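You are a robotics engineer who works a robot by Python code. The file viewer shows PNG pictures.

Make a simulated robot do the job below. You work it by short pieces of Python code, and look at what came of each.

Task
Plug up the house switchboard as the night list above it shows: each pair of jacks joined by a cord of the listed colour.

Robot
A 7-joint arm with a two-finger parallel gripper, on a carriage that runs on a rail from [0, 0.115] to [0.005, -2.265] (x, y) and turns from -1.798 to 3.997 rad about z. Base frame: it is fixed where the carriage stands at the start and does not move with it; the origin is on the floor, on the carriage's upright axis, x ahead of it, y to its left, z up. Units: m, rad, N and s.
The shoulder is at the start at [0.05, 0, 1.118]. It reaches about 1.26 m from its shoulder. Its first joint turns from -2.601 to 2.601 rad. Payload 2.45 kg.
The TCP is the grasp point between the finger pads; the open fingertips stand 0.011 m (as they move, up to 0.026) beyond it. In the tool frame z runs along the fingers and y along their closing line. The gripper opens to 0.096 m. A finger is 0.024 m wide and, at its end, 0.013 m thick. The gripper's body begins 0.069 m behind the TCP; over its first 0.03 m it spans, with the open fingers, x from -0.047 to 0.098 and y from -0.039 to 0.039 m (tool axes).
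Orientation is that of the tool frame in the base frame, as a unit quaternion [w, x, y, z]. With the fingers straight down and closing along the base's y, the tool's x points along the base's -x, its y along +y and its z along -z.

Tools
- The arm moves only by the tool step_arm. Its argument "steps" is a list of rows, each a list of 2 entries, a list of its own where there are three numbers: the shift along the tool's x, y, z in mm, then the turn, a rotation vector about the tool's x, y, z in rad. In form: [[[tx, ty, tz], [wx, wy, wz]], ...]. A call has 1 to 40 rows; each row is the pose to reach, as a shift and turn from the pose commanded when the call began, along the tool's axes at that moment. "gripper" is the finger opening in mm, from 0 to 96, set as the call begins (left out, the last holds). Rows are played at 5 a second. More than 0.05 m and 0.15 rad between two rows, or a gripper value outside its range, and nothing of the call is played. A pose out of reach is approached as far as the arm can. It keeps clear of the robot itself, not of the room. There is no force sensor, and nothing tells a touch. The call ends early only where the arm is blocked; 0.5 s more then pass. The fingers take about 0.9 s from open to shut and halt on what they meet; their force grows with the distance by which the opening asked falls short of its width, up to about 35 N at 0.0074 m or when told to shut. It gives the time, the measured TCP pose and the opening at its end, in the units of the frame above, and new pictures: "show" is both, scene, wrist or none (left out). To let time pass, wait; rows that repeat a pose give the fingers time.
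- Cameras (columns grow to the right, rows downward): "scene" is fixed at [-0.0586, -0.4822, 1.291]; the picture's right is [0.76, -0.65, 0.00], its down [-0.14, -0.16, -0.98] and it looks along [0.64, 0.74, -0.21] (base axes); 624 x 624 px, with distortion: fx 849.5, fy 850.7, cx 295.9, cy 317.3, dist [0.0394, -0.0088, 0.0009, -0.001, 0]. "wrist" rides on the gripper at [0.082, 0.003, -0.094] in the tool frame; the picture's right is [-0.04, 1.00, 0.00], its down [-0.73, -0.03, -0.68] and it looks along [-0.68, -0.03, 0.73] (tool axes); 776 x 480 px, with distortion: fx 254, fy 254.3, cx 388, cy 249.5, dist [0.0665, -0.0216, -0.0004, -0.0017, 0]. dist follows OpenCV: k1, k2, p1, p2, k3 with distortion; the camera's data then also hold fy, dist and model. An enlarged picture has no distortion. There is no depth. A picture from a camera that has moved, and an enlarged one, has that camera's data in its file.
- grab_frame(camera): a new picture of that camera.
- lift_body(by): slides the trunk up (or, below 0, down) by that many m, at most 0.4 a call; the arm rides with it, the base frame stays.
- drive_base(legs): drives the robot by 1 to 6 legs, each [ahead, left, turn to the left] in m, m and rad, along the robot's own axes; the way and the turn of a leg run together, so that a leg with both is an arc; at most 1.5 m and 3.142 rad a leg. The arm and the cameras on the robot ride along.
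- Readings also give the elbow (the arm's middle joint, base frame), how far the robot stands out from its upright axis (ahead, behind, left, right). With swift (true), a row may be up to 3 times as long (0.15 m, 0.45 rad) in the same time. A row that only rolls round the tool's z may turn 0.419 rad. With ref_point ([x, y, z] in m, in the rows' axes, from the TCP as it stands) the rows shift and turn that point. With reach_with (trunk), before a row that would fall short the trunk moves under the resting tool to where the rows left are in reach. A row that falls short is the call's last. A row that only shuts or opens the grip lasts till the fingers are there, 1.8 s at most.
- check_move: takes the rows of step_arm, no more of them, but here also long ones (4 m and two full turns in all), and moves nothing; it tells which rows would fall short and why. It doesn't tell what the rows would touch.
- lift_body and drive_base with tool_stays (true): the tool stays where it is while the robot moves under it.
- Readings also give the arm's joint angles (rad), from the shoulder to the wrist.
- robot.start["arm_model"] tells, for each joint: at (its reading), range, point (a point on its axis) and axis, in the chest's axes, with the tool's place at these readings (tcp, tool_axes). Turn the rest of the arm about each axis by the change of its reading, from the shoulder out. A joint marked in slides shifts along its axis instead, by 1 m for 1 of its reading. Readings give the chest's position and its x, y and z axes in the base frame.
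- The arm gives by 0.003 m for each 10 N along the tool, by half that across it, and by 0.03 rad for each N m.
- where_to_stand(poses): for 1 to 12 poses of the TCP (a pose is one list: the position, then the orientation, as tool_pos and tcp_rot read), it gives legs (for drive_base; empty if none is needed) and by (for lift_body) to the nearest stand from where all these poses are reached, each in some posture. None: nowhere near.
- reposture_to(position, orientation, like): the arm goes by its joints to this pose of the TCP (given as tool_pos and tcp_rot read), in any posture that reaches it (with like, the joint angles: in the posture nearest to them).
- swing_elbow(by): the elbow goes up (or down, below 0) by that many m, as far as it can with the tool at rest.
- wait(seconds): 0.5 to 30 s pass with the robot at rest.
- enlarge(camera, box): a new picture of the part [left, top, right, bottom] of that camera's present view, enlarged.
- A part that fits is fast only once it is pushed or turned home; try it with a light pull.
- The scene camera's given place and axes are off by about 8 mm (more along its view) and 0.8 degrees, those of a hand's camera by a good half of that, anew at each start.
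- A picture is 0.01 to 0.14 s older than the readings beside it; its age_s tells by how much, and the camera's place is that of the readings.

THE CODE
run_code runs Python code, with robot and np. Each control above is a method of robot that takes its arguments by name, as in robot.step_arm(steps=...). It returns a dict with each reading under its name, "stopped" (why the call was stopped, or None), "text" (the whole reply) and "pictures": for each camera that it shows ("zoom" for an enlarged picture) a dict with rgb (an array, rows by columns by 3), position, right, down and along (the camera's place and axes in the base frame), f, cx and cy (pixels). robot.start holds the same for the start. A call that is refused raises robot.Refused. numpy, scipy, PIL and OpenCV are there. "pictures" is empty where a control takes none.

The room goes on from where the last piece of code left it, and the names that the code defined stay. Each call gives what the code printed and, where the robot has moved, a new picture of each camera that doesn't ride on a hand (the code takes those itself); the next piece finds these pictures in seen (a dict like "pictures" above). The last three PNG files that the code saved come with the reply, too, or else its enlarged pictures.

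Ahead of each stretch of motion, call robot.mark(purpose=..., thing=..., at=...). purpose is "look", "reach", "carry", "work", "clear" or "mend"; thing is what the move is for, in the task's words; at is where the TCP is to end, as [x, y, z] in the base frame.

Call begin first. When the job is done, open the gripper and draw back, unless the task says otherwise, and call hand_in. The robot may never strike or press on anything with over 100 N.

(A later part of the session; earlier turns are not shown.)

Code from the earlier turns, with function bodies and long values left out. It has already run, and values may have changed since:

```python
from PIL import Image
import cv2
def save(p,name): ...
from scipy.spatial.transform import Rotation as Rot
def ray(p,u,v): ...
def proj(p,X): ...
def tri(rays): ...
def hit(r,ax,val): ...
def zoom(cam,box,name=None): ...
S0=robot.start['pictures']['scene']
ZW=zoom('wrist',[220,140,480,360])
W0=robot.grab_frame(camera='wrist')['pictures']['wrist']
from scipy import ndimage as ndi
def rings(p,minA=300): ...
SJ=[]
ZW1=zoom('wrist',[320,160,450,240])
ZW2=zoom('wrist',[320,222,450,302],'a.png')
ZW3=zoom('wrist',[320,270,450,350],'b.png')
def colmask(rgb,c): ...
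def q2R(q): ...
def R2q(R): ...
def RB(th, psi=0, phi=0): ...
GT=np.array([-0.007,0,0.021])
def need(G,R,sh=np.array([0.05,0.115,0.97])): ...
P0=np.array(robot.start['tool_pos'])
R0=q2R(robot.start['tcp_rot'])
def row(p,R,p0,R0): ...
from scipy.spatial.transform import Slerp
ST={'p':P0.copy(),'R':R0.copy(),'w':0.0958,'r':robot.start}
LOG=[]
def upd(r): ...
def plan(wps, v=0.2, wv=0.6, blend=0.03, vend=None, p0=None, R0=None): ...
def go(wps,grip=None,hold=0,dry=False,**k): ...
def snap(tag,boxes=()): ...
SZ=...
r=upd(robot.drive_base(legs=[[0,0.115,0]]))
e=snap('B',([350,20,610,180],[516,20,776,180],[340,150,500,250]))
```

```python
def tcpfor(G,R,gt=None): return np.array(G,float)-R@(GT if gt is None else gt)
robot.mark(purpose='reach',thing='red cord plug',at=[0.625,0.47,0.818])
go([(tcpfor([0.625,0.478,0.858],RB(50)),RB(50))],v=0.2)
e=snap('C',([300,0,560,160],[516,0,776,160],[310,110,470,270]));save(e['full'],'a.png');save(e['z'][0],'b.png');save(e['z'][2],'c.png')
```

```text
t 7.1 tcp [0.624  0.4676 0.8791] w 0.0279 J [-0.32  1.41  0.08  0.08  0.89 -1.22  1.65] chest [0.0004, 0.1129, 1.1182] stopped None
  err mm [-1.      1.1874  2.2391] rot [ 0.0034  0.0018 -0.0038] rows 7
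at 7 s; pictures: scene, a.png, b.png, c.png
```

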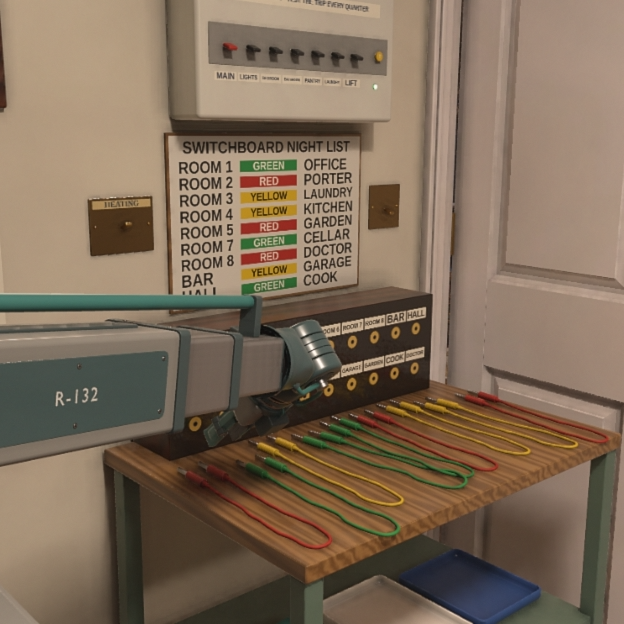

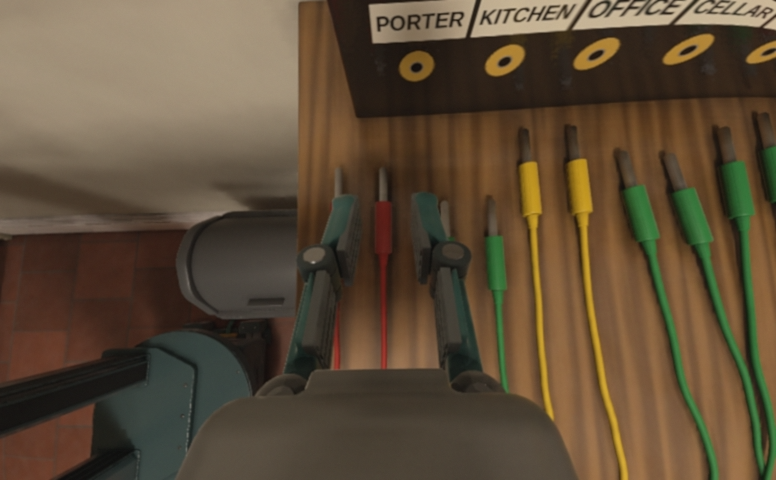

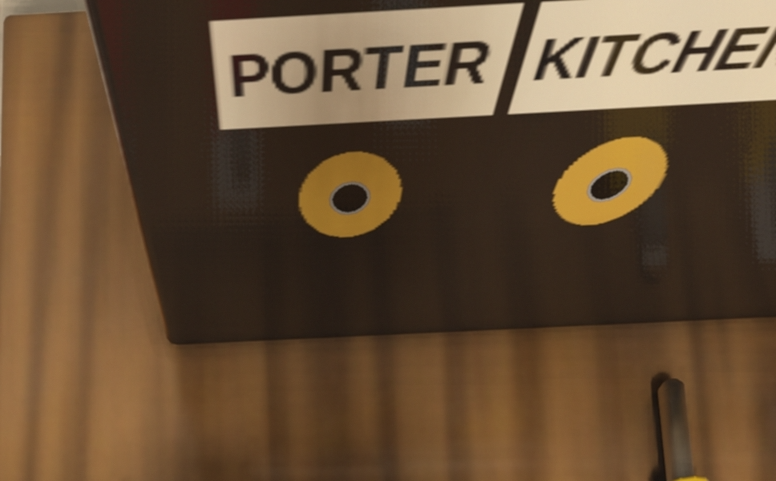

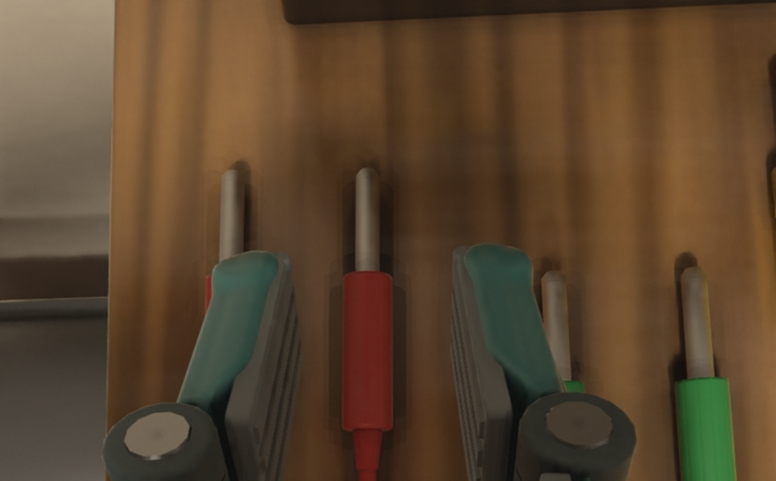

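```python
from scipy.optimize import least_squares
from scipy.spatial import ConvexHull
for e in LOG:
    w=e['full'];C=np.array([w['right'],w['down'],w['along']]).T
    print(e['tag'],e['R'].T@(w['position']-e['p']),(e['R'].T@C).ravel())
def camR(p): 
    U,_,V=np.linalg.svd(np.array([p['right'],p['down'],p['along']]).T);return U@V
def withpose(p,c,C):
    q=dict(p);q['position']=c;q['right'],q['down'],q['along']=C[:,0],C[:,1],C[:,2];return q
def rays(p,uv):
    uv=np.atleast_2d(uv).astype(float)
    if p.get('dist') is not None:
        K=np.array([[p['f'],0,p['cx']],[0,p.get('fy',p['f']),p['cy']],[0,0,1]])
        xy=cv2.undistortPointsIter(uv[:,None],K,np.array(p['dist']),None,None,(3,50,1e-9))[:,0]
    else: xy=(uv-[p['cx'],p['cy']])/[p['f'],p.get('fy',p['f'])]
    d=xy[:,:1]*p['right']+xy[:,1:]*p['down']+p['along'];return d/np.linalg.norm(d,axis=1)[:,None]
BD=dict(x0=0.657,y0=0.586,z0=0.844,yaw=0.0,dx=0.0576,dz=0.08)
def jack(rw,i,B=None):
    B=B or BD
    return np.array([B['x0']+i*B['dx']*np.cos(B['yaw']),B['y0']+i*B['dx']*np.sin(B['yaw']),B['z0']+(B['dz'] if rw=='T' else 0)])
def ringobs(p,tol=0.02,minA=120,verbose=False):
    # ring outlines, put on the board plane, circle fit -> perspective-true centre pixel
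    rgb=p['rgb'];hsv=cv2.cvtColor(cv2.GaussianBlur(rgb,(0,0),0.7),cv2.COLOR_RGB2HSV).astype(int)
    m=(hsv[...,0]>=12)&(hsv[...,0]<=26)&(hsv[...,1]>125)&(hsv[...,2]>88)
    lab,n=ndi.label(m);out=[]
    for i,sl in enumerate(ndi.find_objects(lab),1):
        if (sl[0].stop-sl[0].start)*(sl[1].stop-sl[1].start)<minA: continue
        mm=(lab==i).astype(np.uint8)
        c=max(cv2.findContours(mm,cv2.RETR_EXTERNAL,cv2.CHAIN_APPROX_NONE)[0],key=len)[:,0].astype(float)
        ok=(c[:,0]>1)&(c[:,1]>1)&(c[:,0]<m.shape[1]-2)&(c[:,1]<m.shape[0]-2);c=c[ok]
        if len(c)<30 or len(c)>1500: continue
        d=rays(p,c);o=p['position'];X=o+d*((BD['y0']-o[1])/d[:,1])[:,None];Q=X[:,[0,2]]
        if np.ptp(Q,axis=0).max()>0.034 or np.ptp(Q,axis=0).max()<0.016: continue
        rng=np.random.default_rng(0);best=None
        for _ in range(60):
            a=Q[rng.choice(len(Q),3,replace=False)]
            try: s=np.linalg.solve(np.c_[2*a,np.ones(3)],(a**2).sum(1))
            except: continue
            r=np.sqrt(max(s[2]+s[:2]@s[:2],0))
            if not 0.010<r<0.0128: continue
            inl=np.abs(np.linalg.norm(Q-s[:2],axis=1)-r)<0.0006
            if best is None or inl.sum()>best.sum(): best=inl
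        if best is None or best.sum()<25: continue
        a=Q[best];s=np.linalg.lstsq(np.c_[2*a,np.ones(len(a))],(a**2).sum(1),rcond=None)[0];r=np.sqrt(s[2]+s[:2]@s[:2])
        cov=len(set((np.arctan2(*(a-s[:2]).T)/np.pi*12//1).astype(int)))/24
        if cov<0.62: continue
        Xc=np.array([s[0],BD['y0'],s[1]])
        k=min(((np.linalg.norm(jack(rw,j)-Xc),rw,j) for rw in 'TB' for j in range(10)))
        if k[0]>tol: continue
        uv=proj(p,Xc)[0];out.append((k[1],k[2],uv,r,cov))
        if verbose: print(k[1],k[2],Xc,round(r,4),cov)
    return out
for e in LOG[1:]:
    print(e['tag']);e['rings']=[(p,o) for p in e['z'] for o in ringobs(p,verbose=True)]
```

```text
start [ 0.0818  0.0041 -0.0943] [-0.0428 -0.7346 -0.6772  0.9992 -0.0316 -0.0287 -0.0003 -0.6777  0.7353]
A [ 0.0833  0.0044 -0.0923] [-0.0397 -0.732  -0.6802  0.9992 -0.0284 -0.0279  0.001  -0.6807  0.7326]
B [ 0.0845  0.0043 -0.0936] [-0.0407 -0.7343 -0.6776  0.9992 -0.0318 -0.0255 -0.0027 -0.6781  0.735 ]
C [ 0.0838  0.004  -0.0941] [-0.0388 -0.7319 -0.6804  0.9993 -0.0278 -0.0272  0.0009 -0.6809  0.7324]
A
T 0 [0.6473 0.586  0.9271] 0.0113 0.7083333333333334
T 1 [0.7033 0.586  0.9272] 0.0116 0.625
B 5 [0.9276 0.586  0.8485] 0.0117 0.7083333333333334
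B 4 [0.8714 0.586  0.8485] 0.0115 1.0
B 3 [0.8153 0.586  0.8487] 0.0115 1.0
B 2 [0.7591 0.586  0.8488] 0.0115 1.0
B 1 [0.7032 0.586  0.8489] 0.0115 1.0
B 0 [0.6473 0.586  0.8491] 0.0114 1.0
T 6 [0.9834 0.586  0.9266] 0.0115 1.0
T 5 [0.9273 0.586  0.9267] 0.0116 1.0
T 4 [0.8713 0.586  0.9268] 0.0114 1.0
T 3 [0.8152 0.586  0.9269] 0.0114 1.0
B 6 [0.9835 0.586  0.8484] 0.0115 1.0
B 5 [0.9274 0.586  0.8485] 0.0116 1.0
B 4 [0.8714 0.586  0.8486] 0.0115 1.0
B 3 [0.8151 0.586  0.8487] 0.0115 0.7083333333333334
B
T 3 [0.8124 0.586  0.9325] 0.0113 1.0
T 2 [0.7571 0.586  0.9326] 0.0113 1.0
T 1 [0.7021 0.586  0.9328] 0.0113 1.0
T 0 [0.647  0.586  0.9329] 0.0111 1.0
B 2 [0.7572 0.586  0.8557] 0.0114 1.0
B 1 [0.702  0.586  0.8559] 0.0111 1.0
B 0 [0.6469 0.586  0.8561] 0.0107 1.0
T 3 [0.8123 0.586  0.9325] 0.0111 1.0
C
B 1 [0.701  0.586  0.8513] 0.0113 1.0
B 0 [0.6456 0.586  0.8513] 0.0111 1.0
B 3 [0.8121 0.586  0.8512] 0.0112 1.0
B 2 [0.7565 0.586  0.8513] 0.0112 1.0
at 7 s; pictures: none, as the robot has not moved
```

```python
for e in LOG:
    w=e['full'];print(e['tag'],w['position'],camR(w).ravel(),'|',e['p'],Rot.from_matrix(e['R']@RB(50).T).as_rotvec())
    print('    zoom poses',[np.abs(z['position']-w['position']).max() for z in e['z']])
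BD.update(y0=0.593,x0=0.648,z0=0.842)
for e in LOG[1:]:
    e['rings']=[(p,o) for p in e['z'] for o in ringobs(p)];print(e['tag'],[(o[0],o[1]) for p,o in e['rings']])
def solveboard(e):
    obs=e['rings'];w=e['full']
    def f(x):
        B=dict(x0=x[0],y0=x[1],z0=x[2],yaw=x[3],dx=0.0576,dz=x[4]);C=Rot.from_rotvec([x[5],x[6],0]).as_matrix()@camR(w)
        return np.r_[np.concatenate([proj(withpose(p,w['position'],C),jack(o[0],o[1],B))[0]-o[2] for p,o in obs]),x[5]*30,x[6]*30,(x[4]-0.08)*100]
    s=least_squares(f,[0.648,0.593,0.842,0,0.08,0,0],x_scale=0.001);print(e['tag'],s.x,np.sqrt(np.mean(s.fun**2)))
for e in LOG[1:]: solveboard(e)
```

```text
start [0.3239 0.5502 1.309 ] [ 0.0408  0.732   0.6801  0.9991 -0.0356 -0.0215  0.0085  0.6804 -0.7328] | [0.4061 0.547  1.215 ] [-0.6778 -0.6908  1.4586]
    zoom poses [np.float64(0.0), np.float64(0.0), np.float64(0.0), np.float64(0.0)]
A [0.6341 0.2818 1.1842] [ 0.999  -0.032  -0.0305 -0.0279 -0.9916  0.1262 -0.0342 -0.1252 -0.9915] | [0.6294 0.2992 1.0611] [ 0.0021  0.0031 -0.0032]
    zoom poses [np.float64(0.0), np.float64(0.0), np.float64(0.0), np.float64(0.0)]
B [0.6351 0.3942 1.1852] [ 0.999  -0.0336 -0.0291 -0.0296 -0.9914  0.1278 -0.0332 -0.1268 -0.9914] | [0.6304 0.4116 1.0603] [ 0.0002  0.0038 -0.0014]
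    zoom poses [np.float64(0.0), np.float64(0.0), np.float64(0.0)]
C [0.6282 0.4489 1.0037] [ 0.9991 -0.0318 -0.0284 -0.028  -0.9915  0.1272 -0.0323 -0.1263 -0.9915] | [0.624  0.4676 0.8791] [ 0.0034  0.0018 -0.0038]
    zoom poses [np.float64(0.0), np.float64(0.0), np.float64(0.0)]
A [('T', 0), ('T', 1), ('B', 5), ('B', 4), ('B', 3), ('B', 2), ('B', 1), ('B', 0), ('T', 7), ('T', 6), ('T', 5), ('T', 4), ('T', 3), ('B', 9), ('B', 8), ('B', 7), ('B', 6), ('B', 5), ('B', 4), ('B', 3)]
B [('T', 3), ('T', 2), ('T', 1), ('T', 0), ('B', 4), ('B', 3), ('B', 2), ('B', 1), ('B', 0), ('T', 7), ('T', 6), ('T', 5), ('T', 4), ('T', 3), ('B', 9), ('B', 8), ('B', 7), ('B', 6), ('B', 5), ('B', 4), ('B', 3)]
C [('B', 1), ('B', 0), ('B', 4), ('B', 3), ('B', 2)]
A [ 0.6478  0.5955  0.8397 -0.0014  0.0803  0.0016 -0.0004] 0.1248855703471765
B [ 0.6476  0.5948  0.8406 -0.0016  0.0805 -0.0005 -0.0001] 0.21705458141457104
C [ 0.646   0.5915  0.8451 -0.0018  0.08    0.      0.0018] 0.06014762523139755
at 7 s; pictures: none, as the robot has not moved
```

```python
PL=dict(r=0.0065,L=0.039,pin=0.029,rp=0.0032)
COLS='RRGGYYGGGGRRYYYYRR'
px=[.588,.625,.674,.710,.742,.778,.819,.854,.891,.925,.958,.994,1.040,1.077,1.109,1.145,1.201,1.238]
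py=[.509,.508,.477,.477,.534,.534,.510,.507,.526,.538,.528,.525,.534,.534,.502,.503,.484,.481]
def axis(yaw,pit=0): return np.array([np.sin(yaw)*np.cos(pit),np.cos(yaw)*np.cos(pit),np.sin(pit)])
def frame(a):
    u=np.cross(a,[0,0,1.0]);u/=np.linalg.norm(u);return u,np.cross(u,a)
def cylpts(F,a,r,L,n=48):
    u,v=frame(a);t=np.arange(n)*2*np.pi/n;c=r*(np.cos(t)[:,None]*u+np.sin(t)[:,None]*v)
    return np.r_[F+c,F-a*L+c]
def hullof(p,F,a,r=None,L=None):
    q=proj(p,cylpts(F,a,r or PL['r'],L or PL['L']));return ConvexHull(q),q
def hulldist(p,F,a,uv,r=None,L=None):
    h,_=hullof(p,F,a,r,L);return (uv@h.equations[:,:2].T+h.equations[:,2]).max(1)
def soft(rgb,c):
    x=rgb.astype(np.float32)+1;R,G,B=x[...,0],x[...,1],x[...,2];s=R+G+B+15
    if c=='R': return (R-2.1*G)/s*3
    if c=='G': return (G-1.12*R)/s*3-0.15*(B>0.8*G)
    if c=='Y': return (G-2.5*B-np.maximum(0,R-1.55*G)*2)/s*3
def edges(p,F,a,col,rng=6,n=80,mask=None):
    h,q=hullof(p,F,a);V=q[h.vertices];V=np.r_[V,V[:1]];s=np.r_[0,np.cumsum(np.linalg.norm(np.diff(V,axis=0),axis=1))]
    key='soft'+col
    if key not in p: p[key]=cv2.GaussianBlur(soft(p['rgb'],col),(0,0),0.7)
    S=p[key];out=[];ts=np.arange(-rng-2,rng+2.01,0.25)
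    for u in np.arange(n)/n*s[-1]:
        k=np.searchsorted(s,u,'right')-1;t=V[k+1]-V[k];t/=np.linalg.norm(t);c=V[k]+t*(u-s[k]);nn=np.array([t[1],-t[0]])
        L=c+ts[:,None]*nn
        if L.min()<1 or L[:,0].max()>S.shape[1]-2 or L[:,1].max()>S.shape[0]-2: continue
        v=ndi.map_coordinates(S,[L[:,1],L[:,0]],order=1)
        cr=np.where((v[:-1]>0)&(v[1:]<=0))[0]
        if len(cr)==0: continue
        j=cr[np.argmin(np.abs(ts[cr]))]
        lo,hi=max(j-12,0),min(j+12,len(v)-1);vi,vo=v[lo],v[hi]
        if vi-vo<0.15: continue
        mid=(vi+vo)/2;cr=np.where((v[lo:hi]>mid)&(v[lo+1:hi+1]<=mid))[0]
        if len(cr)==0: continue
        j=lo+cr[0];e=c+nn*(ts[j]+0.25*(v[j]-mid)/(v[j]-v[j+1]))
        if mask is not None and mask(e+nn*3): continue
        out.append(e)
    return np.array(out).reshape(-1,2)
def fitflat(p,F,yaw,col,rngs=(14,8,4,3)):
    x=np.array([F[0],F[1],yaw]);z=F[2]
    for g in rngs:
        uv=edges(p,np.array([x[0],x[1],z]),axis(x[2]),col,g)
        if len(uv)<25: return None
        s=least_squares(lambda y:hulldist(p,np.array([y[0],y[1],z]),axis(y[2]),uv),x,x_scale=[.001,.001,.05],loss='soft_l1',f_scale=1.0);x=s.x
    return np.array([x[0],x[1],z]),x[2],uv,s.fun
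def inview(p,F,a,m=0):
    if (F-p['position'])@p['along']<0.02: return False
    q=proj(p,np.array([F,F-a*PL['L']]));H,W=p['rgb'].shape[:2]
    return (q>m).all() and (q[:,0]<W-m).all() and (q[:,1]<H-m).all()
def draw(p,items,name):
    im=p['rgb'].copy()
    for F,a,uv in items:
        h,q=hullof(p,F,a);cv2.polylines(im,[np.round(q[h.vertices]*16).astype(np.int32)],True,(0,255,255),1,cv2.LINE_AA,4)
        t=proj(p,F+a*PL['pin'])[0];cv2.circle(im,tuple(np.round(t*16).astype(int)),32,(255,0,255),1,cv2.LINE_AA,4)
        if uv is not None:
            for u in uv: im[int(round(u[1])),int(round(u[0]))]=255
    Image.fromarray(im).save(name)
LOG[3]['z']+= [zoom('wrist',b) for b in ([480,100,740,260],)]
OBS=[]
for vi,e in enumerate(LOG):
    for zi,p in enumerate(e['z']):
        if e['tag']=='start' and zi==3: continue
        it=[]
        for i in range(18):
            F=np.array([px[i],py[i],0.798]);yaw=-0.12 if i in(6,7) else 0
            if vi>0: F=F+[-0.003-0.028*(px[i]-0.6),0.003,0]
            if not inview(p,F,axis(yaw),2): continue
            o=fitflat(p,F,yaw,COLS[i])
            if o is None or len(o[2])<45 or np.median(np.abs(o[3]))>1.5: continue
            OBS.append((vi,p,i,o));it.append((o[0],axis(o[1]),o[2]));print(e['tag'],zi,i,o[0],round(o[1],3),len(o[2]),np.round(np.median(o[3]),2))
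        if (vi,zi) in((0,1),(3,2),(3,3)): draw(p,it,'d%d%d.png'%(vi,zi))
```

```text
start 0 0 [0.5884 0.5086 0.798 ] 0.027 74 -0.81
start 0 1 [0.6252 0.5076 0.798 ] 0.032 74 -1.07
start 0 2 [0.6743 0.4766 0.798 ] 0.018 75 -1.1
start 0 3 [0.7108 0.4764 0.798 ] 0.022 75 -1.02
start 0 4 [0.7412 0.5342 0.798 ] 0.021 73 -0.99
start 1 4 [0.7408 0.5341 0.798 ] 0.014 73 -1.07
start 1 5 [0.7773 0.534  0.798 ] 0.012 73 -1.04
start 1 6 [0.8164 0.5101 0.798 ] -0.114 75 -0.8
start 1 7 [0.8511 0.5062 0.798 ] -0.149 75 -0.89
start 1 8 [0.8909 0.5263 0.798 ] 0.018 73 -1.07
start 1 9 [0.9255 0.5378 0.798 ] 0.016 73 -0.88
start 1 10 [0.9592 0.5271 0.798 ] 0.112 74 -1.02
start 1 11 [0.9952 0.5242 0.798 ] 0.105 73 -1.0
start 2 9 [0.9252 0.5378 0.798 ] 0.014 73 -0.89
start 2 10 [0.9589 0.5272 0.798 ] 0.109 72 -1.0
start 2 11 [0.9947 0.5241 0.798 ] 0.096 73 -1.04
start 2 12 [1.0382 0.5339 0.798 ] 0.037 73 -0.27
start 2 13 [1.0735 0.5336 0.798 ] -0.022 73 -0.19
start 2 14 [1.106  0.5003 0.798 ] -0.024 75 0.42
start 2 15 [1.1406 0.5029 0.798 ] -0.053 74 -0.63
start 2 16 [1.2006 0.4837 0.798 ] 0.055 74 -0.51
start 2 17 [1.2369 0.4815 0.798 ] 0.059 74 -0.73
A 0 0 [0.5844 0.5157 0.798 ] 0.031 75 -0.53
A 0 1 [0.621  0.5146 0.798 ] 0.031 75 -0.44
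A 0 4 [0.737  0.5411 0.798 ] -0.014 74 0.76
A 0 5 [0.7737 0.541  0.798 ] 0.005 74 0.15
A 0 6 [0.8128 0.5179 0.798 ] -0.124 74 -0.58
A 0 7 [0.8477 0.5141 0.798 ] -0.161 74 -0.58
A 0 8 [0.8873 0.5329 0.798 ] 0.005 75 -0.66
A 1 7 [0.8477 0.5142 0.798 ] -0.163 74 -0.54
A 1 8 [0.8873 0.533  0.798 ] 0.004 75 -0.58
A 1 9 [0.9222 0.5444 0.798 ] 0.006 75 -0.65
A 1 10 [0.9555 0.5339 0.798 ] 0.079 74 -0.91
A 2 0 [0.5844 0.5157 0.798 ] 0.028 75 -0.6
A 2 1 [0.621  0.5146 0.798 ] 0.026 75 -0.88
A 2 2 [0.6702 0.4841 0.798 ] 0.009 75 -0.57
A 2 3 [0.7067 0.4838 0.798 ] 0.01 75 -0.68
A 2 4 [0.737 0.541 0.798] -0.011 74 0.59
A 2 5 [0.7738 0.541  0.798 ] 0.006 74 0.15
B 2 1 [0.6207 0.5162 0.798 ] 0.027 74 -0.63
B 2 4 [0.7373 0.5427 0.798 ] -0.005 73 0.21
B 2 5 [0.774  0.5427 0.798 ] -0.001 71 -0.12
C 2 1 [0.6195 0.5141 0.798 ] 0.031 70 -0.19
C 3 4 [0.7385 0.5411 0.798 ] -0.003 71 -0.57
at 7 s; pictures: d01.png, d32.png, d33.png
```

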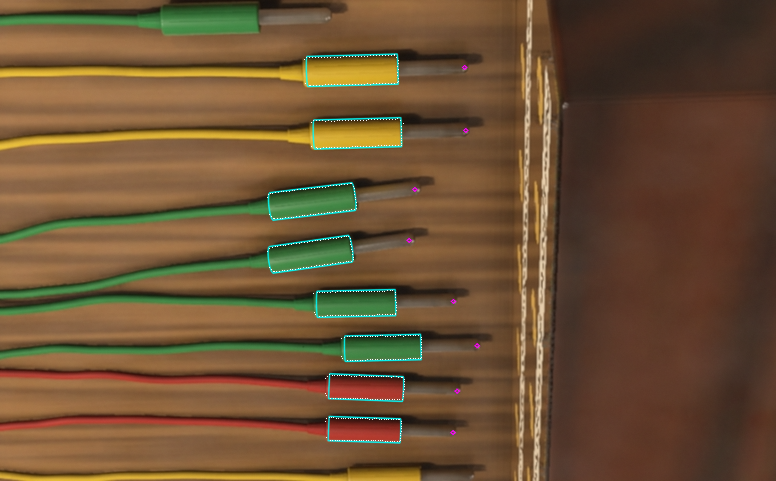

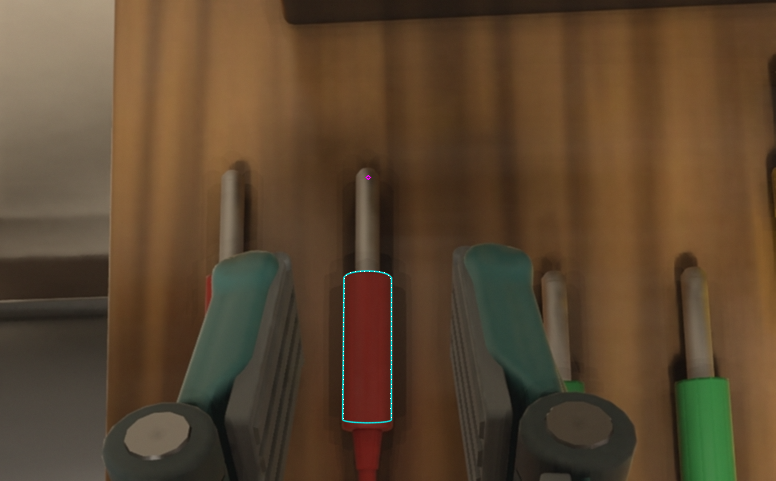

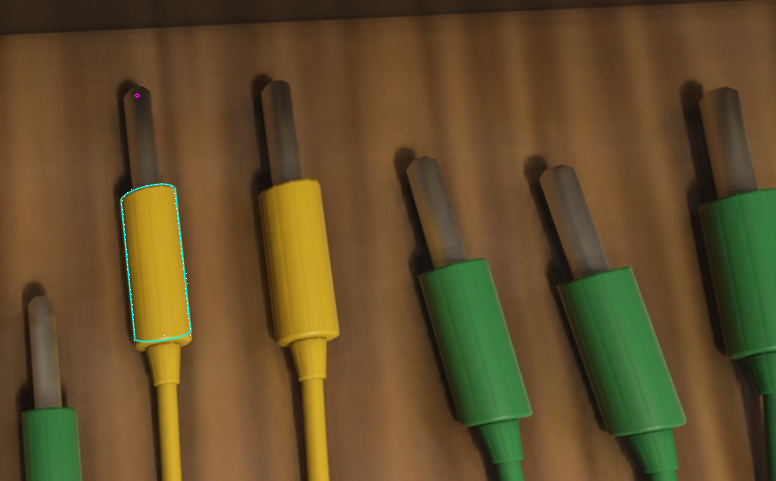

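```python
PL.update(L=0.0405,pin=0.0305,r=0.0063)
def reliefmask(p,F,a):
    h,_=hullof(p,F-a*(PL['L']-0.001),a,0.0048,0.02)
    return lambda u:(u@h.equations[:,:2].T+h.equations[:,2]).max()<0
def fitflat(p,F,yaw,col,rngs=(14,8,4,3)):
    x=np.array([F[0],F[1],yaw]);z=F[2]
    for g in rngs:
        F=np.array([x[0],x[1],z]);uv=edges(p,F,axis(x[2]),col,g,mask=reliefmask(p,F,axis(x[2])))
        if len(uv)<25: return None
        s=least_squares(lambda y:hulldist(p,np.array([y[0],y[1],z]),axis(y[2]),uv),x,x_scale=[.001,.001,.05],loss='soft_l1',f_scale=1.0);x=s.x
    return np.array([x[0],x[1],z]),x[2],uv,s.fun
OBS=[]
for vi,e in enumerate(LOG):
    for zi,p in enumerate(e['z']):
        if e['tag']=='start' and zi==3: continue
        for i in range(12):
            F=np.array([px[i],py[i],0.798]);yaw=-0.14 if i in(6,7) else 0
            if vi>0: F=F+[-0.004,0.007,0]
            if vi==3: F=F+[0.02*(px[i]-0.65),0,0]
            if not inview(p,F,axis(yaw),2): continue
            o=fitflat(p,F,yaw,COLS[i],(20,10,5,3))
            if o is None or len(o[2])<55 or np.median(np.abs(o[3]))>1.8: continue
            OBS.append((vi,p,i,o))
print([(o[0],o[2]) for o in OBS])
BD.update(dx=0.0563)
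for e in LOG[1:]: e['rings']=[(p,o) for p in e['z'] for o in ringobs(p)]
def ba(views,OBS,x0=None):
    nv=len(views)
    def un(x):
        B=dict(zip(['x0','y0','z0','yaw','dx','dz'],x[6:12]));return x[:6],B,x[12:16],x[16:16+6*nv].reshape(nv,6),x[16+6*nv:].reshape(12,3)
    def f(x):
        he,B,(zp,r,L,bias),dv,pl=un(x);res=[he[:3]/0.005,he[3:]/0.008,(dv[:,:3]/0.0004).ravel(),(dv[:,3:]/0.001).ravel()];cam=[]
        for e,d in zip(views,dv):
            w=e['full'];C=camR(w);c=w['position']+C@he[:3]+d[:3];C=Rot.from_rotvec(d[3:]).as_matrix()@C@Rot.from_rotvec(he[3:]).as_matrix();cam.append((c,C))
            for p,o in e.get('rings',[]): res.append((proj(withpose(p,c,C),jack(o[0],o[1],B))[0]-o[2])/0.3)
        for vi,p,i,o in OBS:
            res.append((hulldist(withpose(p,*cam[vi]),np.array([pl[i,0],pl[i,1],zp]),axis(pl[i,2]),o[2][::2],r,L)-bias)/1.5)
        return np.concatenate(res)
    x=np.r_[np.zeros(6),[BD[k] for k in['x0','y0','z0','yaw','dx','dz']],0.798,0.0063,0.0405,0,np.zeros(6*nv),np.array([[px[i]-0.003,py[i]+0.006,-0.14 if i in(6,7) else 0] for i in range(12)]).ravel()]
    xs=np.full(len(x),0.001);xs[15]=1
    s=least_squares(f,x,x_scale=xs,loss='soft_l1',max_nfev=25)
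    sd=np.sqrt(np.diag(np.linalg.pinv(s.jac.T@s.jac,rcond=1e-15)))
    return un(s.x),un(sd),s
sol,sd,s=ba(LOG,OBS)
for a,b in zip(sol[:4],sd[:4]): print(a,'\n  +-',b)
print(sol[4],np.sqrt(np.mean(s.fun**2)))
```

```text
[(0, 0), (0, 1), (0, 2), (0, 3), (0, 4), (0, 4), (0, 5), (0, 6), (0, 7), (0, 8), (0, 9), (0, 10), (0, 11), (0, 9), (0, 10), (0, 11), (1, 0), (1, 1), (1, 4), (1, 5), (1, 6), (1, 7), (1, 8), (1, 9), (1, 10), (1, 7), (1, 8), (1, 9), (1, 10), (1, 11), (1, 0), (1, 1), (1, 2), (1, 3), (1, 4), (1, 5), (2, 1), (2, 4), (2, 5), (3, 1), (3, 4), (3, 5), (3, 6), (3, 7)]
[ 0.0037 -0.      0.0015 -0.0006 -0.0002 -0.0023] 
  +- [0.0036 0.0022 0.0048 0.001  0.0007 0.003 ]
{'x0': np.float64(0.6500024255877578), 'y0': np.float64(0.5904629019929729), 'z0': np.float64(0.8433925345407249), 'yaw': np.float64(0.0012326850982968059), 'dx': np.float64(0.05670338011814897), 'dz': np.float64(0.0792051622212407)} 
  +- {'x0': np.float64(0.003614404891017084), 'y0': np.float64(0.003004574652792081), 'z0': np.float64(0.005389231083924649), 'yaw': np.float64(0.002997319022734801), 'dx': np.float64(0.00046212139156064314), 'dz': np.float64(0.0006558332289976195)}
[ 0.8003  0.0063  0.0402 -0.2749] 
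  +- [0.0056 0.0001 0.0003 0.1383]
[[-0.0011  0.0015  0.0002  0.0005 -0.0003  0.0008]
 [-0.0002 -0.      0.0006  0.0006 -0.      0.0008]
 [-0.0005 -0.0011 -0.0009 -0.0006 -0.0001  0.0005]
 [ 0.0009  0.0011 -0.0026  0.0002  0.0013  0.0001]] 
  +- [[0.0019 0.0025 0.0005 0.0011 0.001  0.0011]
 [0.0004 0.0004 0.0008 0.0009 0.0007 0.0008]
 [0.0004 0.001  0.0008 0.0009 0.0007 0.0007]
 [0.0006 0.0014 0.0019 0.001  0.001  0.0008]]
[[ 0.587   0.5143  0.0007]
 [ 0.6234  0.5134  0.0015]
 [ 0.6726  0.483   0.0001]
 [ 0.7089  0.4828  0.0002]
 [ 0.739   0.5398 -0.0003]
 [ 0.7753  0.5398 -0.    ]
 [ 0.8138  0.5169 -0.1396]
 [ 0.849   0.5135 -0.1406]
 [ 0.8879  0.5324  0.0001]
 [ 0.9224  0.5439  0.0001]
 [ 0.9541  0.5337  0.0008]
 [ 0.9902  0.5308  0.0005]] 0.6296068735650812
at 7 s; pictures: none, as the robot has not moved
```

```python
import time
def gn(f,x,steps,it=8,nprior=0,c=1.5):
    x=np.array(x,float)
    for _ in range(it):
        r=f(x);J=np.array([(f(x+np.eye(len(x))[k]*steps[k])-f(x-np.eye(len(x))[k]*steps[k]))/(2*steps[k]) for k in range(len(x))]).T
        w=1/np.sqrt(1+(r/c)**2);w[:nprior]=1
        H=J.T@(J*w[:,None]);dx=-np.linalg.solve(H+1e-9*np.diag(np.diag(H)),J.T@(w*r));x=x+dx
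        if np.abs(dx/steps).max()<0.05: break
    return x,np.sqrt(np.diag(np.linalg.inv(H))),f(x)
def ba(views,OBS,sp=0.0006,sr=0.001):
    nv=len(views)
    def un(x):
        B=dict(zip(['x0','y0','z0','yaw','dx','dz'],map(float,x[6:12])));return x[:6],B,x[12:16],x[16:16+6*nv].reshape(nv,6),x[16+6*nv:].reshape(12,3)
    def f(x):
        he,B,(zp,r,L,bias),dv,pl=un(x);res=[he[:3]/0.004,he[3:]/0.006,(dv[:,:3]/sp).ravel(),(dv[:,3:]/sr).ravel()];cam=[]
        for e,d in zip(views,dv):
            w=e['full'];C=camR(w);c=w['position']+C@he[:3]+d[:3];C=Rot.from_rotvec(d[3:]).as_matrix()@C@Rot.from_rotvec(he[3:]).as_matrix();cam.append((c,C))
            for p,o in e.get('rings',[]): res.append((proj(withpose(p,c,C),jack(o[0],o[1],B))[0]-o[2])/0.3)
        for vi,p,i,o in OBS:
            res.append((hulldist(withpose(p,*cam[vi]),np.array([pl[i,0],pl[i,1],zp]),axis(pl[i,2]),o[2][::2],r,L)-bias)/1.5)
        return np.concatenate(res)
    x=np.r_[np.zeros(6),[BD[k] for k in['x0','y0','z0','yaw','dx','dz']],0.798,0.0063,0.0405,0,np.zeros(6*nv),np.array([[px[i]-0.003,py[i]+0.006,-0.14 if i in(6,7) else 0] for i in range(12)]).ravel()]
    st=np.full(len(x),0.0001);st[15]=0.1;st[16+6*nv+2::3]=0.005
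    x,sd,r=gn(f,x,st,10,6+6*nv)
    return un(x),un(sd),r
t=time.time();sol,sd,r=ba(LOG,OBS);print(time.time()-t)
for a,b in zip(sol[:4],sd[:4]): print(a,'\n  +-',b)
print(sol[4],np.sqrt(np.mean(r**2)))
```

```text
47.36234951019287
[ 0.0012  0.0027 -0.0015  0.001  -0.0002 -0.0025] 
  +- [0.0016 0.0012 0.003  0.0008 0.0006 0.0024]
{'x0': 0.6473369265165386, 'y0': 0.5855032443753984, 'z0': 0.8504248360897376, 'yaw': 0.0012162777734735799, 'dx': 0.056122600522732304, 'dz': 0.0782937933757398} 
  +- {'x0': 0.0015493893773150325, 'y0': 0.0015507236798786665, 'z0': 0.002952451344208284, 'yaw': 0.0023353846087419256, 'dx': 0.00015370777019988428, 'dz': 0.0002207703742652258}
[ 0.8077  0.0062  0.0399 -0.2418] 
  +- [0.003  0.     0.0002 0.1204]
[[ 0.0001  0.0001 -0.0001  0.0002  0.      0.0002]
 [-0.0003  0.0007  0.0008  0.0009 -0.0002  0.0004]
 [-0.0006 -0.0013 -0.0004 -0.0012 -0.0004  0.0001]
 [ 0.0009  0.0005 -0.0003  0.0003  0.0009 -0.0004]] 
  +- [[0.0006 0.0006 0.0005 0.0009 0.0008 0.0008]
 [0.0004 0.0004 0.0004 0.0007 0.0006 0.0006]
 [0.0004 0.0004 0.0004 0.0007 0.0006 0.0006]
 [0.0004 0.0004 0.0005 0.0009 0.0007 0.0007]]
[[ 0.5855  0.5103  0.025 ]
 [ 0.6215  0.5094  0.0257]
 [ 0.6698  0.4792  0.0064]
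 [ 0.7057  0.479   0.0092]
 [ 0.7353  0.5355 -0.0062]
 [ 0.7712  0.5355 -0.0006]
 [ 0.8096  0.5128 -0.1255]
 [ 0.8438  0.5093 -0.1614]
 [ 0.8828  0.5282  0.0071]
 [ 0.917   0.5395  0.0084]
 [ 0.9498  0.5293  0.0815]
 [ 0.9855  0.5264  0.0813]] 0.42349578334810856
at 7 s; pictures: none, as the robot has not moved
```

```python
BD.update(sol[1]);HE=sol[0].copy();PL.update(r=0.00625,L=0.040,pin=0.030)
ZF=zoom('wrist',[320,180,450,260],'a.png')
ZS=zoom('scene',[180,380,284,484],'b.png')
a=cv2.resize(ZW['rgb'][130:400,120:300],None,fx=3,fy=3,interpolation=cv2.INTER_CUBIC);b=cv2.resize(ZW['rgb'][130:400,640:776],None,fx=3,fy=3,interpolation=cv2.INTER_CUBIC)
Image.fromarray(np.clip(np.hstack([a,b])*1.6,0,255).astype(np.uint8)).save('c.png')
Image.fromarray(np.clip(ZF['rgb']*1.8,0,255).astype(np.uint8)).save('a.png')
Image.fromarray(np.clip(cv2.resize(ZS['rgb'],None,fx=1.5,fy=1.5,interpolation=cv2.INTER_CUBIC)*1.8,0,255).astype(np.uint8)).save('b.png')
```

```text
at 7 s; pictures: c.png, a.png, b.png
```

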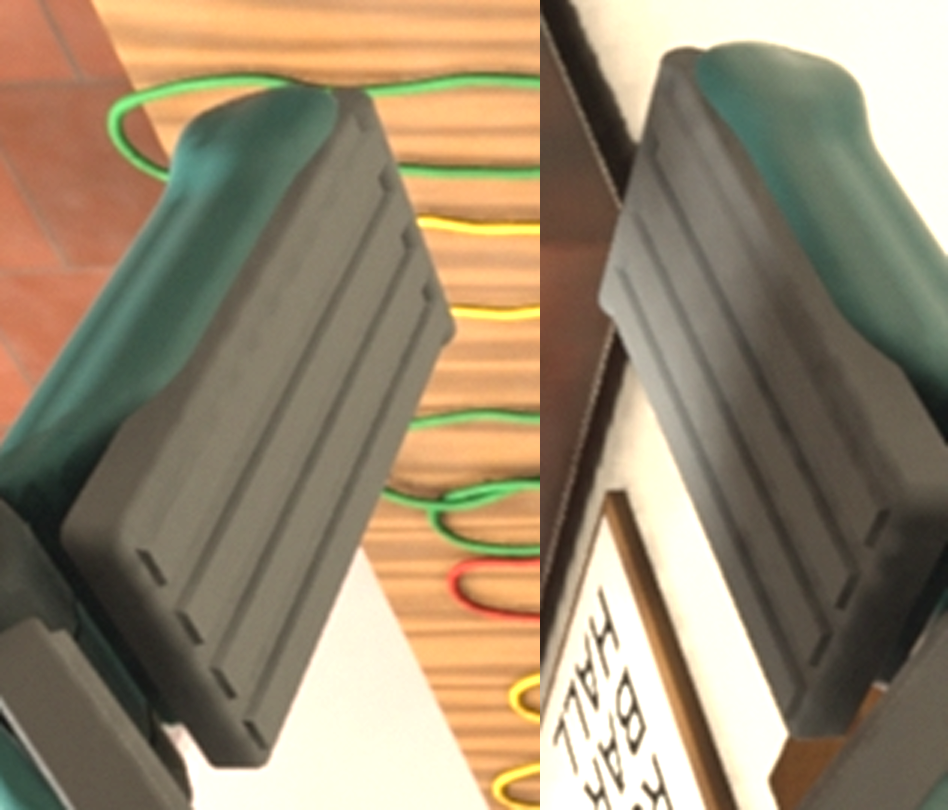

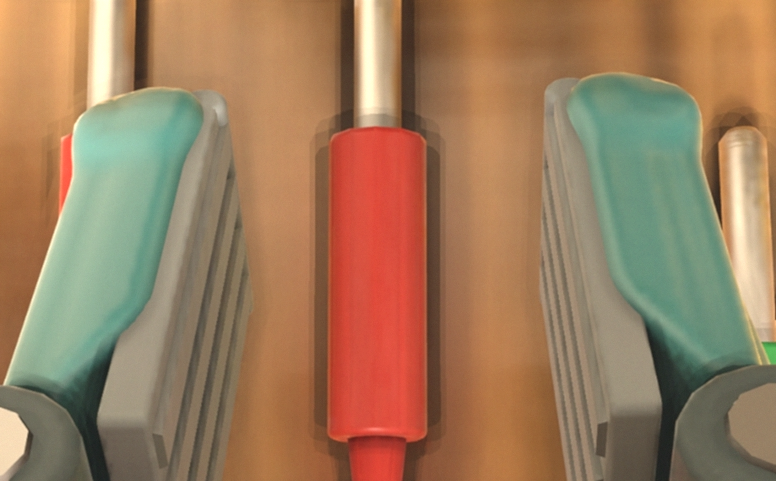

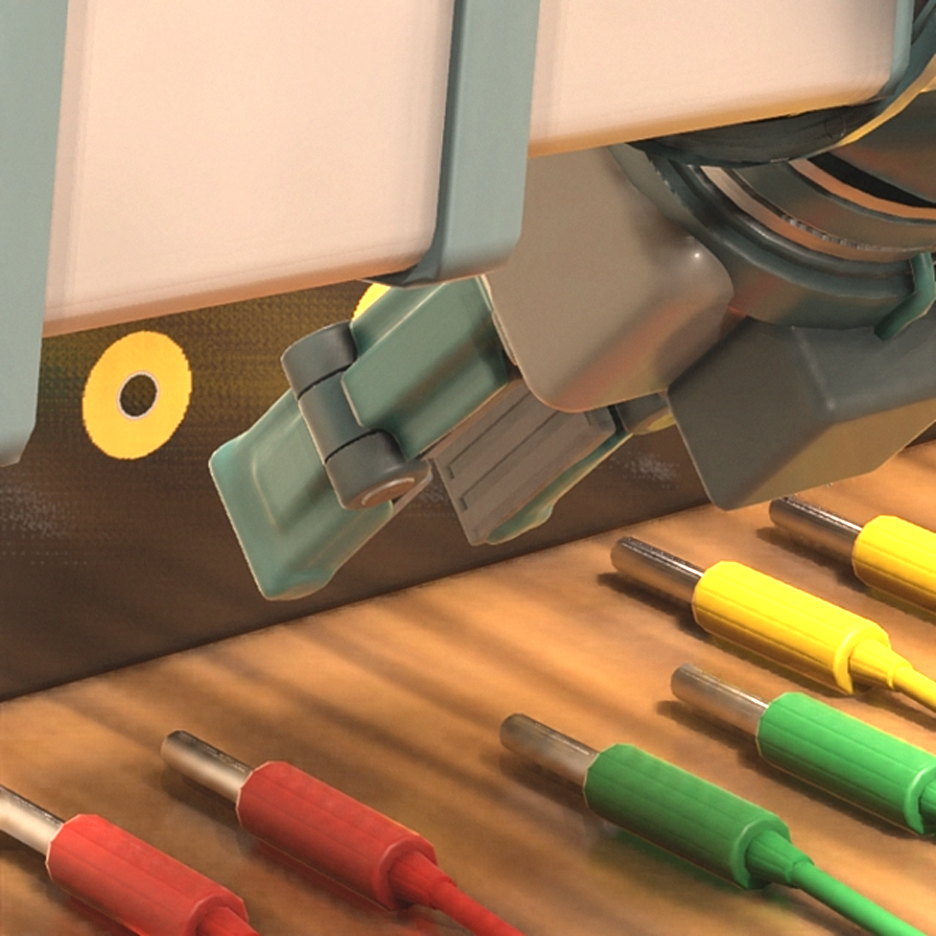

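```python
def corr(p,d=None):
    C=camR(p);c=p['position']+C@HE[:3];C=C@Rot.from_rotvec(HE[3:]).as_matrix()
    if d is not None: c=c+d[:3];C=Rot.from_rotvec(d[3:]).as_matrix()@C
    return withpose(p,c,C)
# nominal mount = mean of readings
MC=np.mean([e['R'].T@(e['full']['position']-e['p']) for e in LOG],0);MR=Rot.from_matrix([e['R'].T@camR(e['full']) for e in LOG]).mean().as_matrix()
print(MC,MR)
MC=np.array([0.082,0.003,-0.094])
def intool(p): return corr(withpose(p,MC,MR))
def pair(p,a,b,w):
    q=intool(p);o=q['position'];da,db=rays(q,[a,b])
    s=np.linalg.lstsq(np.c_[-da,db],[0,w,0],rcond=None)[0];return o+da*s[0],o+db*s[1]
L_=lambda X,Y:(120+(X+.5)/3-.5,130+(Y+.5)/3-.5);R_=lambda X,Y:(640+(X-540+.5)/3-.5,130+(Y+.5)/3-.5)
print('open tip+x',pair(ZW,L_(371,93),R_(664,55),0.0958))
print('open tip-x',pair(ZW,L_(456,331),R_(599,298),0.0958))
print('open base-x',pair(ZW,L_(270,760),R_(786,727),0.0958))
print('28 tip+x',pair(ZF,(225,100),(546,88),0.0281))
print('28 tip-x',pair(ZF,(254,305),(540,294),0.0281))
# scene calibration
PLG=sol[4].copy();ZP=sol[2][0]
sobs=[]
for X,(o,d) in SJ:
    k=min(((np.linalg.norm(jack(rw,j,dict(x0=.657,y0=.586,z0=.844,yaw=0,dx=.0576,dz=.08))-X),rw,j) for rw in 'TB' for j in range(10)));sobs.append((jack(k[1],k[2]),proj(SZ[0],o+d)[0]))
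def scam(p,x):
    C=camR(p);return withpose(p,p['position']+x[:3],Rot.from_rotvec(x[3:]).as_matrix()@C)
f0=lambda x:np.r_[x[:3]/0.01,x[3:]/0.014,np.concatenate([(proj(scam(SZ[0],x),X)[0]-uv)/0.5 for X,uv in sobs])]
SX,_,r=gn(f0,np.zeros(6),np.full(6,1e-4),10,6);print(SX,np.sqrt(np.mean(r**2)))
for it in range(2):
    pe=[]
    for p in SZ:
        q=scam(p,SX)
        for i in range(12):
            F=np.r_[PLG[i,:2],ZP];a=axis(PLG[i,2])
            if inview(q,F,a,3):
                uv=edges(q,F,a,COLS[i],8 if it==0 else 4,mask=reliefmask(q,F,a))
                if len(uv)>30: pe.append((p,F,a,uv[::2]))
    f1=lambda x:np.r_[f0(x),np.concatenate([hulldist(scam(p,x),F,a,uv)/2 for p,F,a,uv in pe])]
    SX,sdx,r=gn(f1,SX,np.full(6,1e-4),6,6);print(SX,sdx,np.sqrt(np.mean(r[6:50]**2)),np.sqrt(np.mean(r[50:]**2)),len(pe))
q=scam(ZS,SX);qw=corr(ZF,sol[3][3])
X,err=tri([ray(q,474/1.5,545/1.5),ray(qw,540,294)]);print('pad corner',X,err)
Rt=camR(ZF)@MR.T;pt=ZF['position']-Rt@MC+sol[3][3][:3];print('tool',pt,'corner in tool',Rt.T@(X-pt))
draw(q,[(np.r_[PLG[i,:2],ZP],axis(PLG[i,2]),None) for i in range(6)],'a.png')
```

```text
[ 0.0834  0.0042 -0.0936] [[-0.0405 -0.7332 -0.6788]
 [ 0.9992 -0.0299 -0.0273]
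 [-0.0003 -0.6794  0.7338]]
open tip+x (array([ 0.0113, -0.0484,  0.0062]), array([0.011 , 0.0474, 0.006 ]))
open tip-x (array([-0.0125, -0.0486,  0.006 ]), array([-0.0124,  0.0472,  0.006 ]))
open base-x (array([-0.0094, -0.0484, -0.0372]), array([-0.0093,  0.0474, -0.0371]))
28 tip+x (array([ 0.0114, -0.0146,  0.02  ]), array([0.0115, 0.0135, 0.02  ]))
28 tip-x (array([-0.012 , -0.0146,  0.0205]), array([-0.0118,  0.0135,  0.0207]))
[ 0.0126  0.0071 -0.0012 -0.0015 -0.0026  0.0121] 0.3565583915040329
[ 0.0118  0.01   -0.0025 -0.0009 -0.0028  0.0103] [0.0003 0.0008 0.0007 0.0005 0.0003 0.0005] 0.6401931537783423 1.3365326619459186 14
[ 0.0118  0.0102 -0.0022 -0.0013 -0.0027  0.0103] [0.0003 0.0008 0.0007 0.0005 0.0003 0.0005] 0.6377472272402629 1.1940659444440398 14
pad corner [0.6398 0.4773 0.8558] [np.float64(0.0004270643097334674), np.float64(0.0004270643097336378)]
tool [0.6259 0.4689 0.8802] corner in tool [-0.0132  0.0139  0.0221]
at 7 s; pictures: a.png
```

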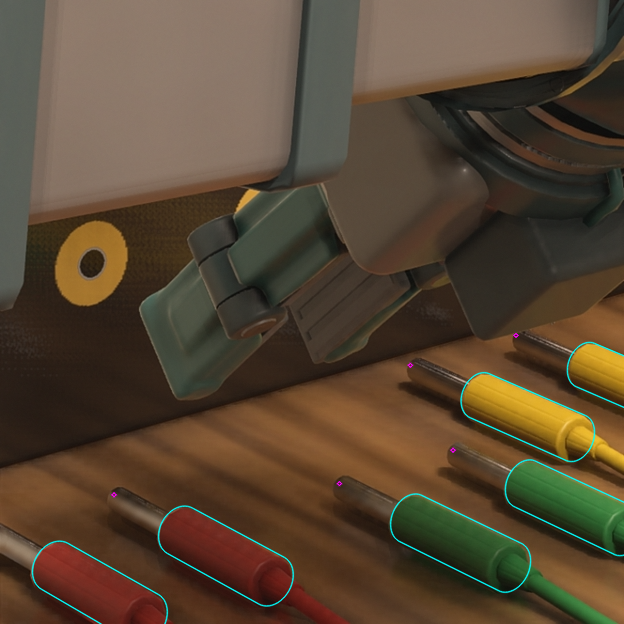

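```python
CORN=np.array([-0.0125,-0.0006,0.022]);ZT=ZP-0.00625
def boxaround(p,X,w=130,h=None):
    h=h or w*80/130;u=proj(p,X)[0];l=np.clip(u[0]-w/2,0,776-w);t=np.clip(u[1]-h/2,0,480-h);return [l,t,l+w,t+h]
def locate(verbose=True,tag=''):
    w=robot.grab_frame(camera='wrist')['pictures']['wrist'];q=corr(w)
    J=[(rw,i,proj(q,jack(rw,i))[0]) for rw in 'TB' for i in range(10) if (jack(rw,i)-q['position'])@q['along']>0.35*np.linalg.norm(jack(rw,i)-q['position'])]
    J=[j for j in J if -5<j[2][0]<781 and -5<j[2][1]<485];J.sort(key=lambda j:abs(j[2][0]-388));zs=[]
    while J and len(zs)<4:
        b=boxaround(q,jack(J[0][0],J[0][1]),260);zs.append(zoom('wrist',b))
        J=[j for j in J[1:] if not(b[0]+22<j[2][0]<b[2]-22 and b[1]+15<j[2][1]<b[3]-15)]
    obs=[(p,o) for p in zs for o in ringobs(corr(p),tol=0.008)]
    def f(d): return np.concatenate([d[:3]/0.0008,d[3:]/0.0012]+[(proj(corr(p,d),jack(o[0],o[1]))[0]-o[2])/(0.5 if o[4]>0.9 else 1.2) for p,o in obs])
    d,sd,r=gn(f,np.zeros(6),np.full(6,1e-4),6,6)
    Rt=Rot.from_rotvec(d[3:]).as_matrix()@camR(w)@MR.T;pt=w['position']+d[:3]-Rt@MC
    ST.update(p=pt,R=Rt,d=d,full=w,cam=corr(w,d))
    LOG.append(dict(tag=tag,p=pt,R=Rt,w=ST['w'],full=w,z=zs,rings=obs,d=d))
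    if verbose: print(' loc',sorted(set(o[0]+str(o[1]) for p,o in obs)),'d',np.round(d*1000,1),'rms',round(float(np.sqrt(np.mean(r[6:]**2))),2) if len(obs) else None,'tcp',pt,'corner',pt+Rt@CORN)
def wz(X,w=130,h=None):
    return corr(zoom('wrist',boxaround(ST['cam'],X,w,h)),ST['d'])
def sz(X,w=104):
    u=proj(scam(S0,SX),X)[0];l=np.clip(u[0]-w/2,0,624-w);t=np.clip(u[1]-w/2,0,624-w);return scam(zoom('scene',[l,t,l+w,t+w]),SX)
def bright(p,name,g=1.5): Image.fromarray(np.clip(p['rgb']*g,0,255).astype(np.uint8)).save(name)
PF={i:[np.r_[PLG[i,:2],ZP],PLG[i,2]] for i in range(12)}
locate()
p=wz(PF[1][0]-[0,0.01,0],200);o=fitflat(p,*PF[1],'R');print(o[0],o[1],np.median(o[3]))
PF[1]=[o[0],o[1]]
R=RB(50);G=o[0]-0.026*axis(o[1]);G[2]=ZT+0.002
robot.mark(purpose='reach',thing='red cord plug',at=list(map(float,tcpfor(G,R,CORN))))
go([(tcpfor(G,R,CORN),R)],v=0.1,vend=0.1)
locate();print('want corner',G)
bright(wz(G,200),'a.png');bright(sz(G),'b.png')
```

```text
loc ['B0', 'B1', 'B2', 'B3', 'B4'] d [ 0.9  0.5 -0.2  0.1  1.  -0.1] rms 0.26 tcp [0.6259 0.4689 0.8802] corner [0.6252 0.4777 0.8565]
[0.6215 0.5092 0.8077] 0.02631551239018591 -0.5070857112063436
t 8.3 tcp [0.6203 0.4726 0.826 ] w 0.0283 J [-0.33  1.32  0.08  0.08  0.91 -1.16  1.58] chest [0.0002, 0.1128, 1.1183] stopped None
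  err mm [-1.0969 -1.7879 -1.1888] rot [ 0.0002 -0.0039 -0.005 ] rows 5
 loc [] d [0. 0. 0. 0. 0. 0.] rms None tcp [0.6223 0.4725 0.8261] corner [0.6219 0.4813 0.8024]
want corner [0.6208 0.4832 0.8035]
at 8 s; pictures: scene, a.png, b.png
```

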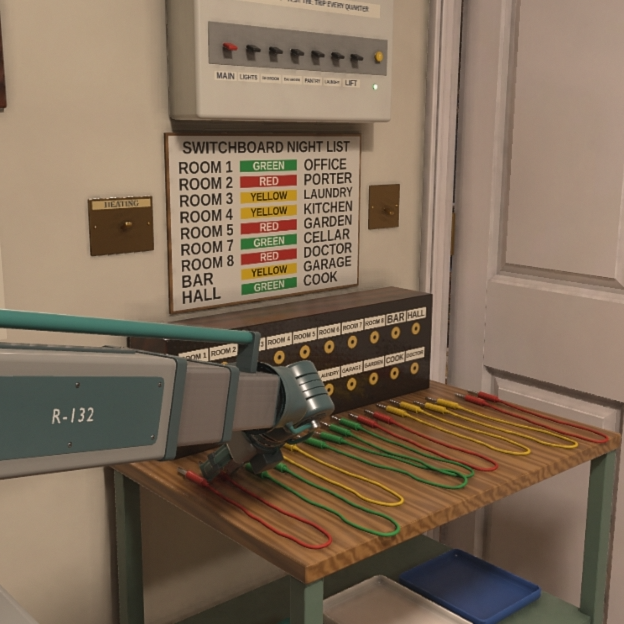

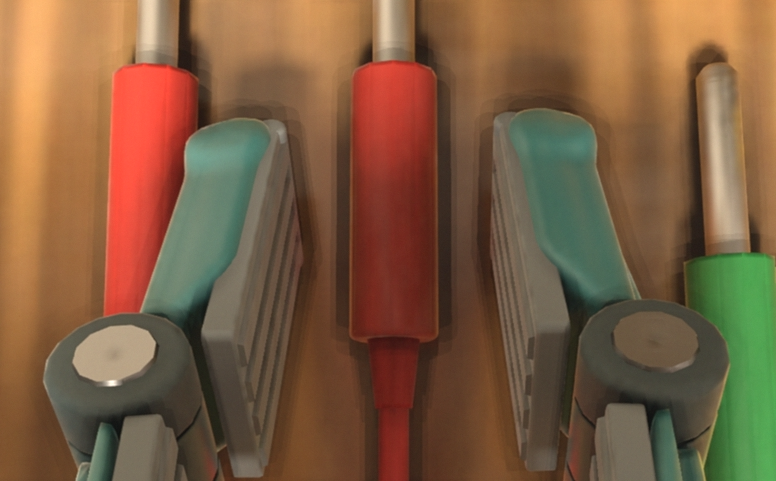

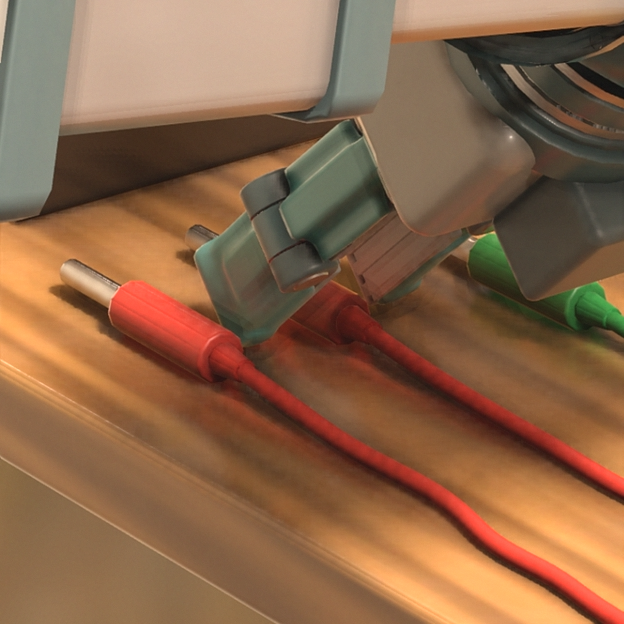

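```python
def fit3(p,F,yaw,col,pit=0,rngs=(12,6,4),mask=None):
    x=np.r_[F,yaw]
    for g in rngs:
        a=axis(x[3],pit);rm=reliefmask(p,x[:3],a)
        uv=edges(p,x[:3],a,col,g,n=120,mask=(lambda u:rm(u) or (mask is not None and mask(u))))
        x,sd,r=gn(lambda y:hulldist(p,y[:3],axis(y[3],pit),uv)+0.25,x,np.array([1e-4,1e-4,1e-4,2e-3]),6,0,0.7)
    return x,sd,r,uv
p=wz(PF[1][0]-[0,0.015,0],200);x,sd,r,uv=fit3(p,*PF[1],'R');print(x,sd,np.median(np.abs(r)))
q=sz(G);X,err=tri([ray(q,376,305),ray(wz(G,200),492,251)]);print('corner',X,err)
pz=wz(PF[1][0]+[0,0.01,0],200);bright(pz,'a.png')
robot.mark(purpose='reach',thing='red cord plug',at=list(map(float,ST['p'])))
def grip(w): return upd(robot.step_arm(steps=[[[0,0,0],[0,0,0]]],gripper=w))
grip(0);locate()
pz=wz(PF[1][0]+[0,-0.003,0],260);bright(pz,'b.png');bright(sz(G),'c.png')
```

```text
[0.6221 0.5086 0.8043 0.0241] [0.     0.0001 0.0003 0.0014] 0.3060092871203679
corner [0.6365 0.4811 0.803 ] [np.float64(0.0002872698601467428), np.float64(0.0002872698601467313)]
t 9.3 tcp [0.6183 0.4711 0.8255] w 0.0128 J [-0.33  1.32  0.08  0.08  0.92 -1.16  1.58] chest [-0.0, 0.1127, 1.1182] stopped None
 loc [] d [0. 0. 0. 0. 0. 0.] rms None tcp [0.6215 0.4722 0.8273] corner [0.621  0.4811 0.8036]
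at 9 s; pictures: scene, a.png, b.png, c.png
```

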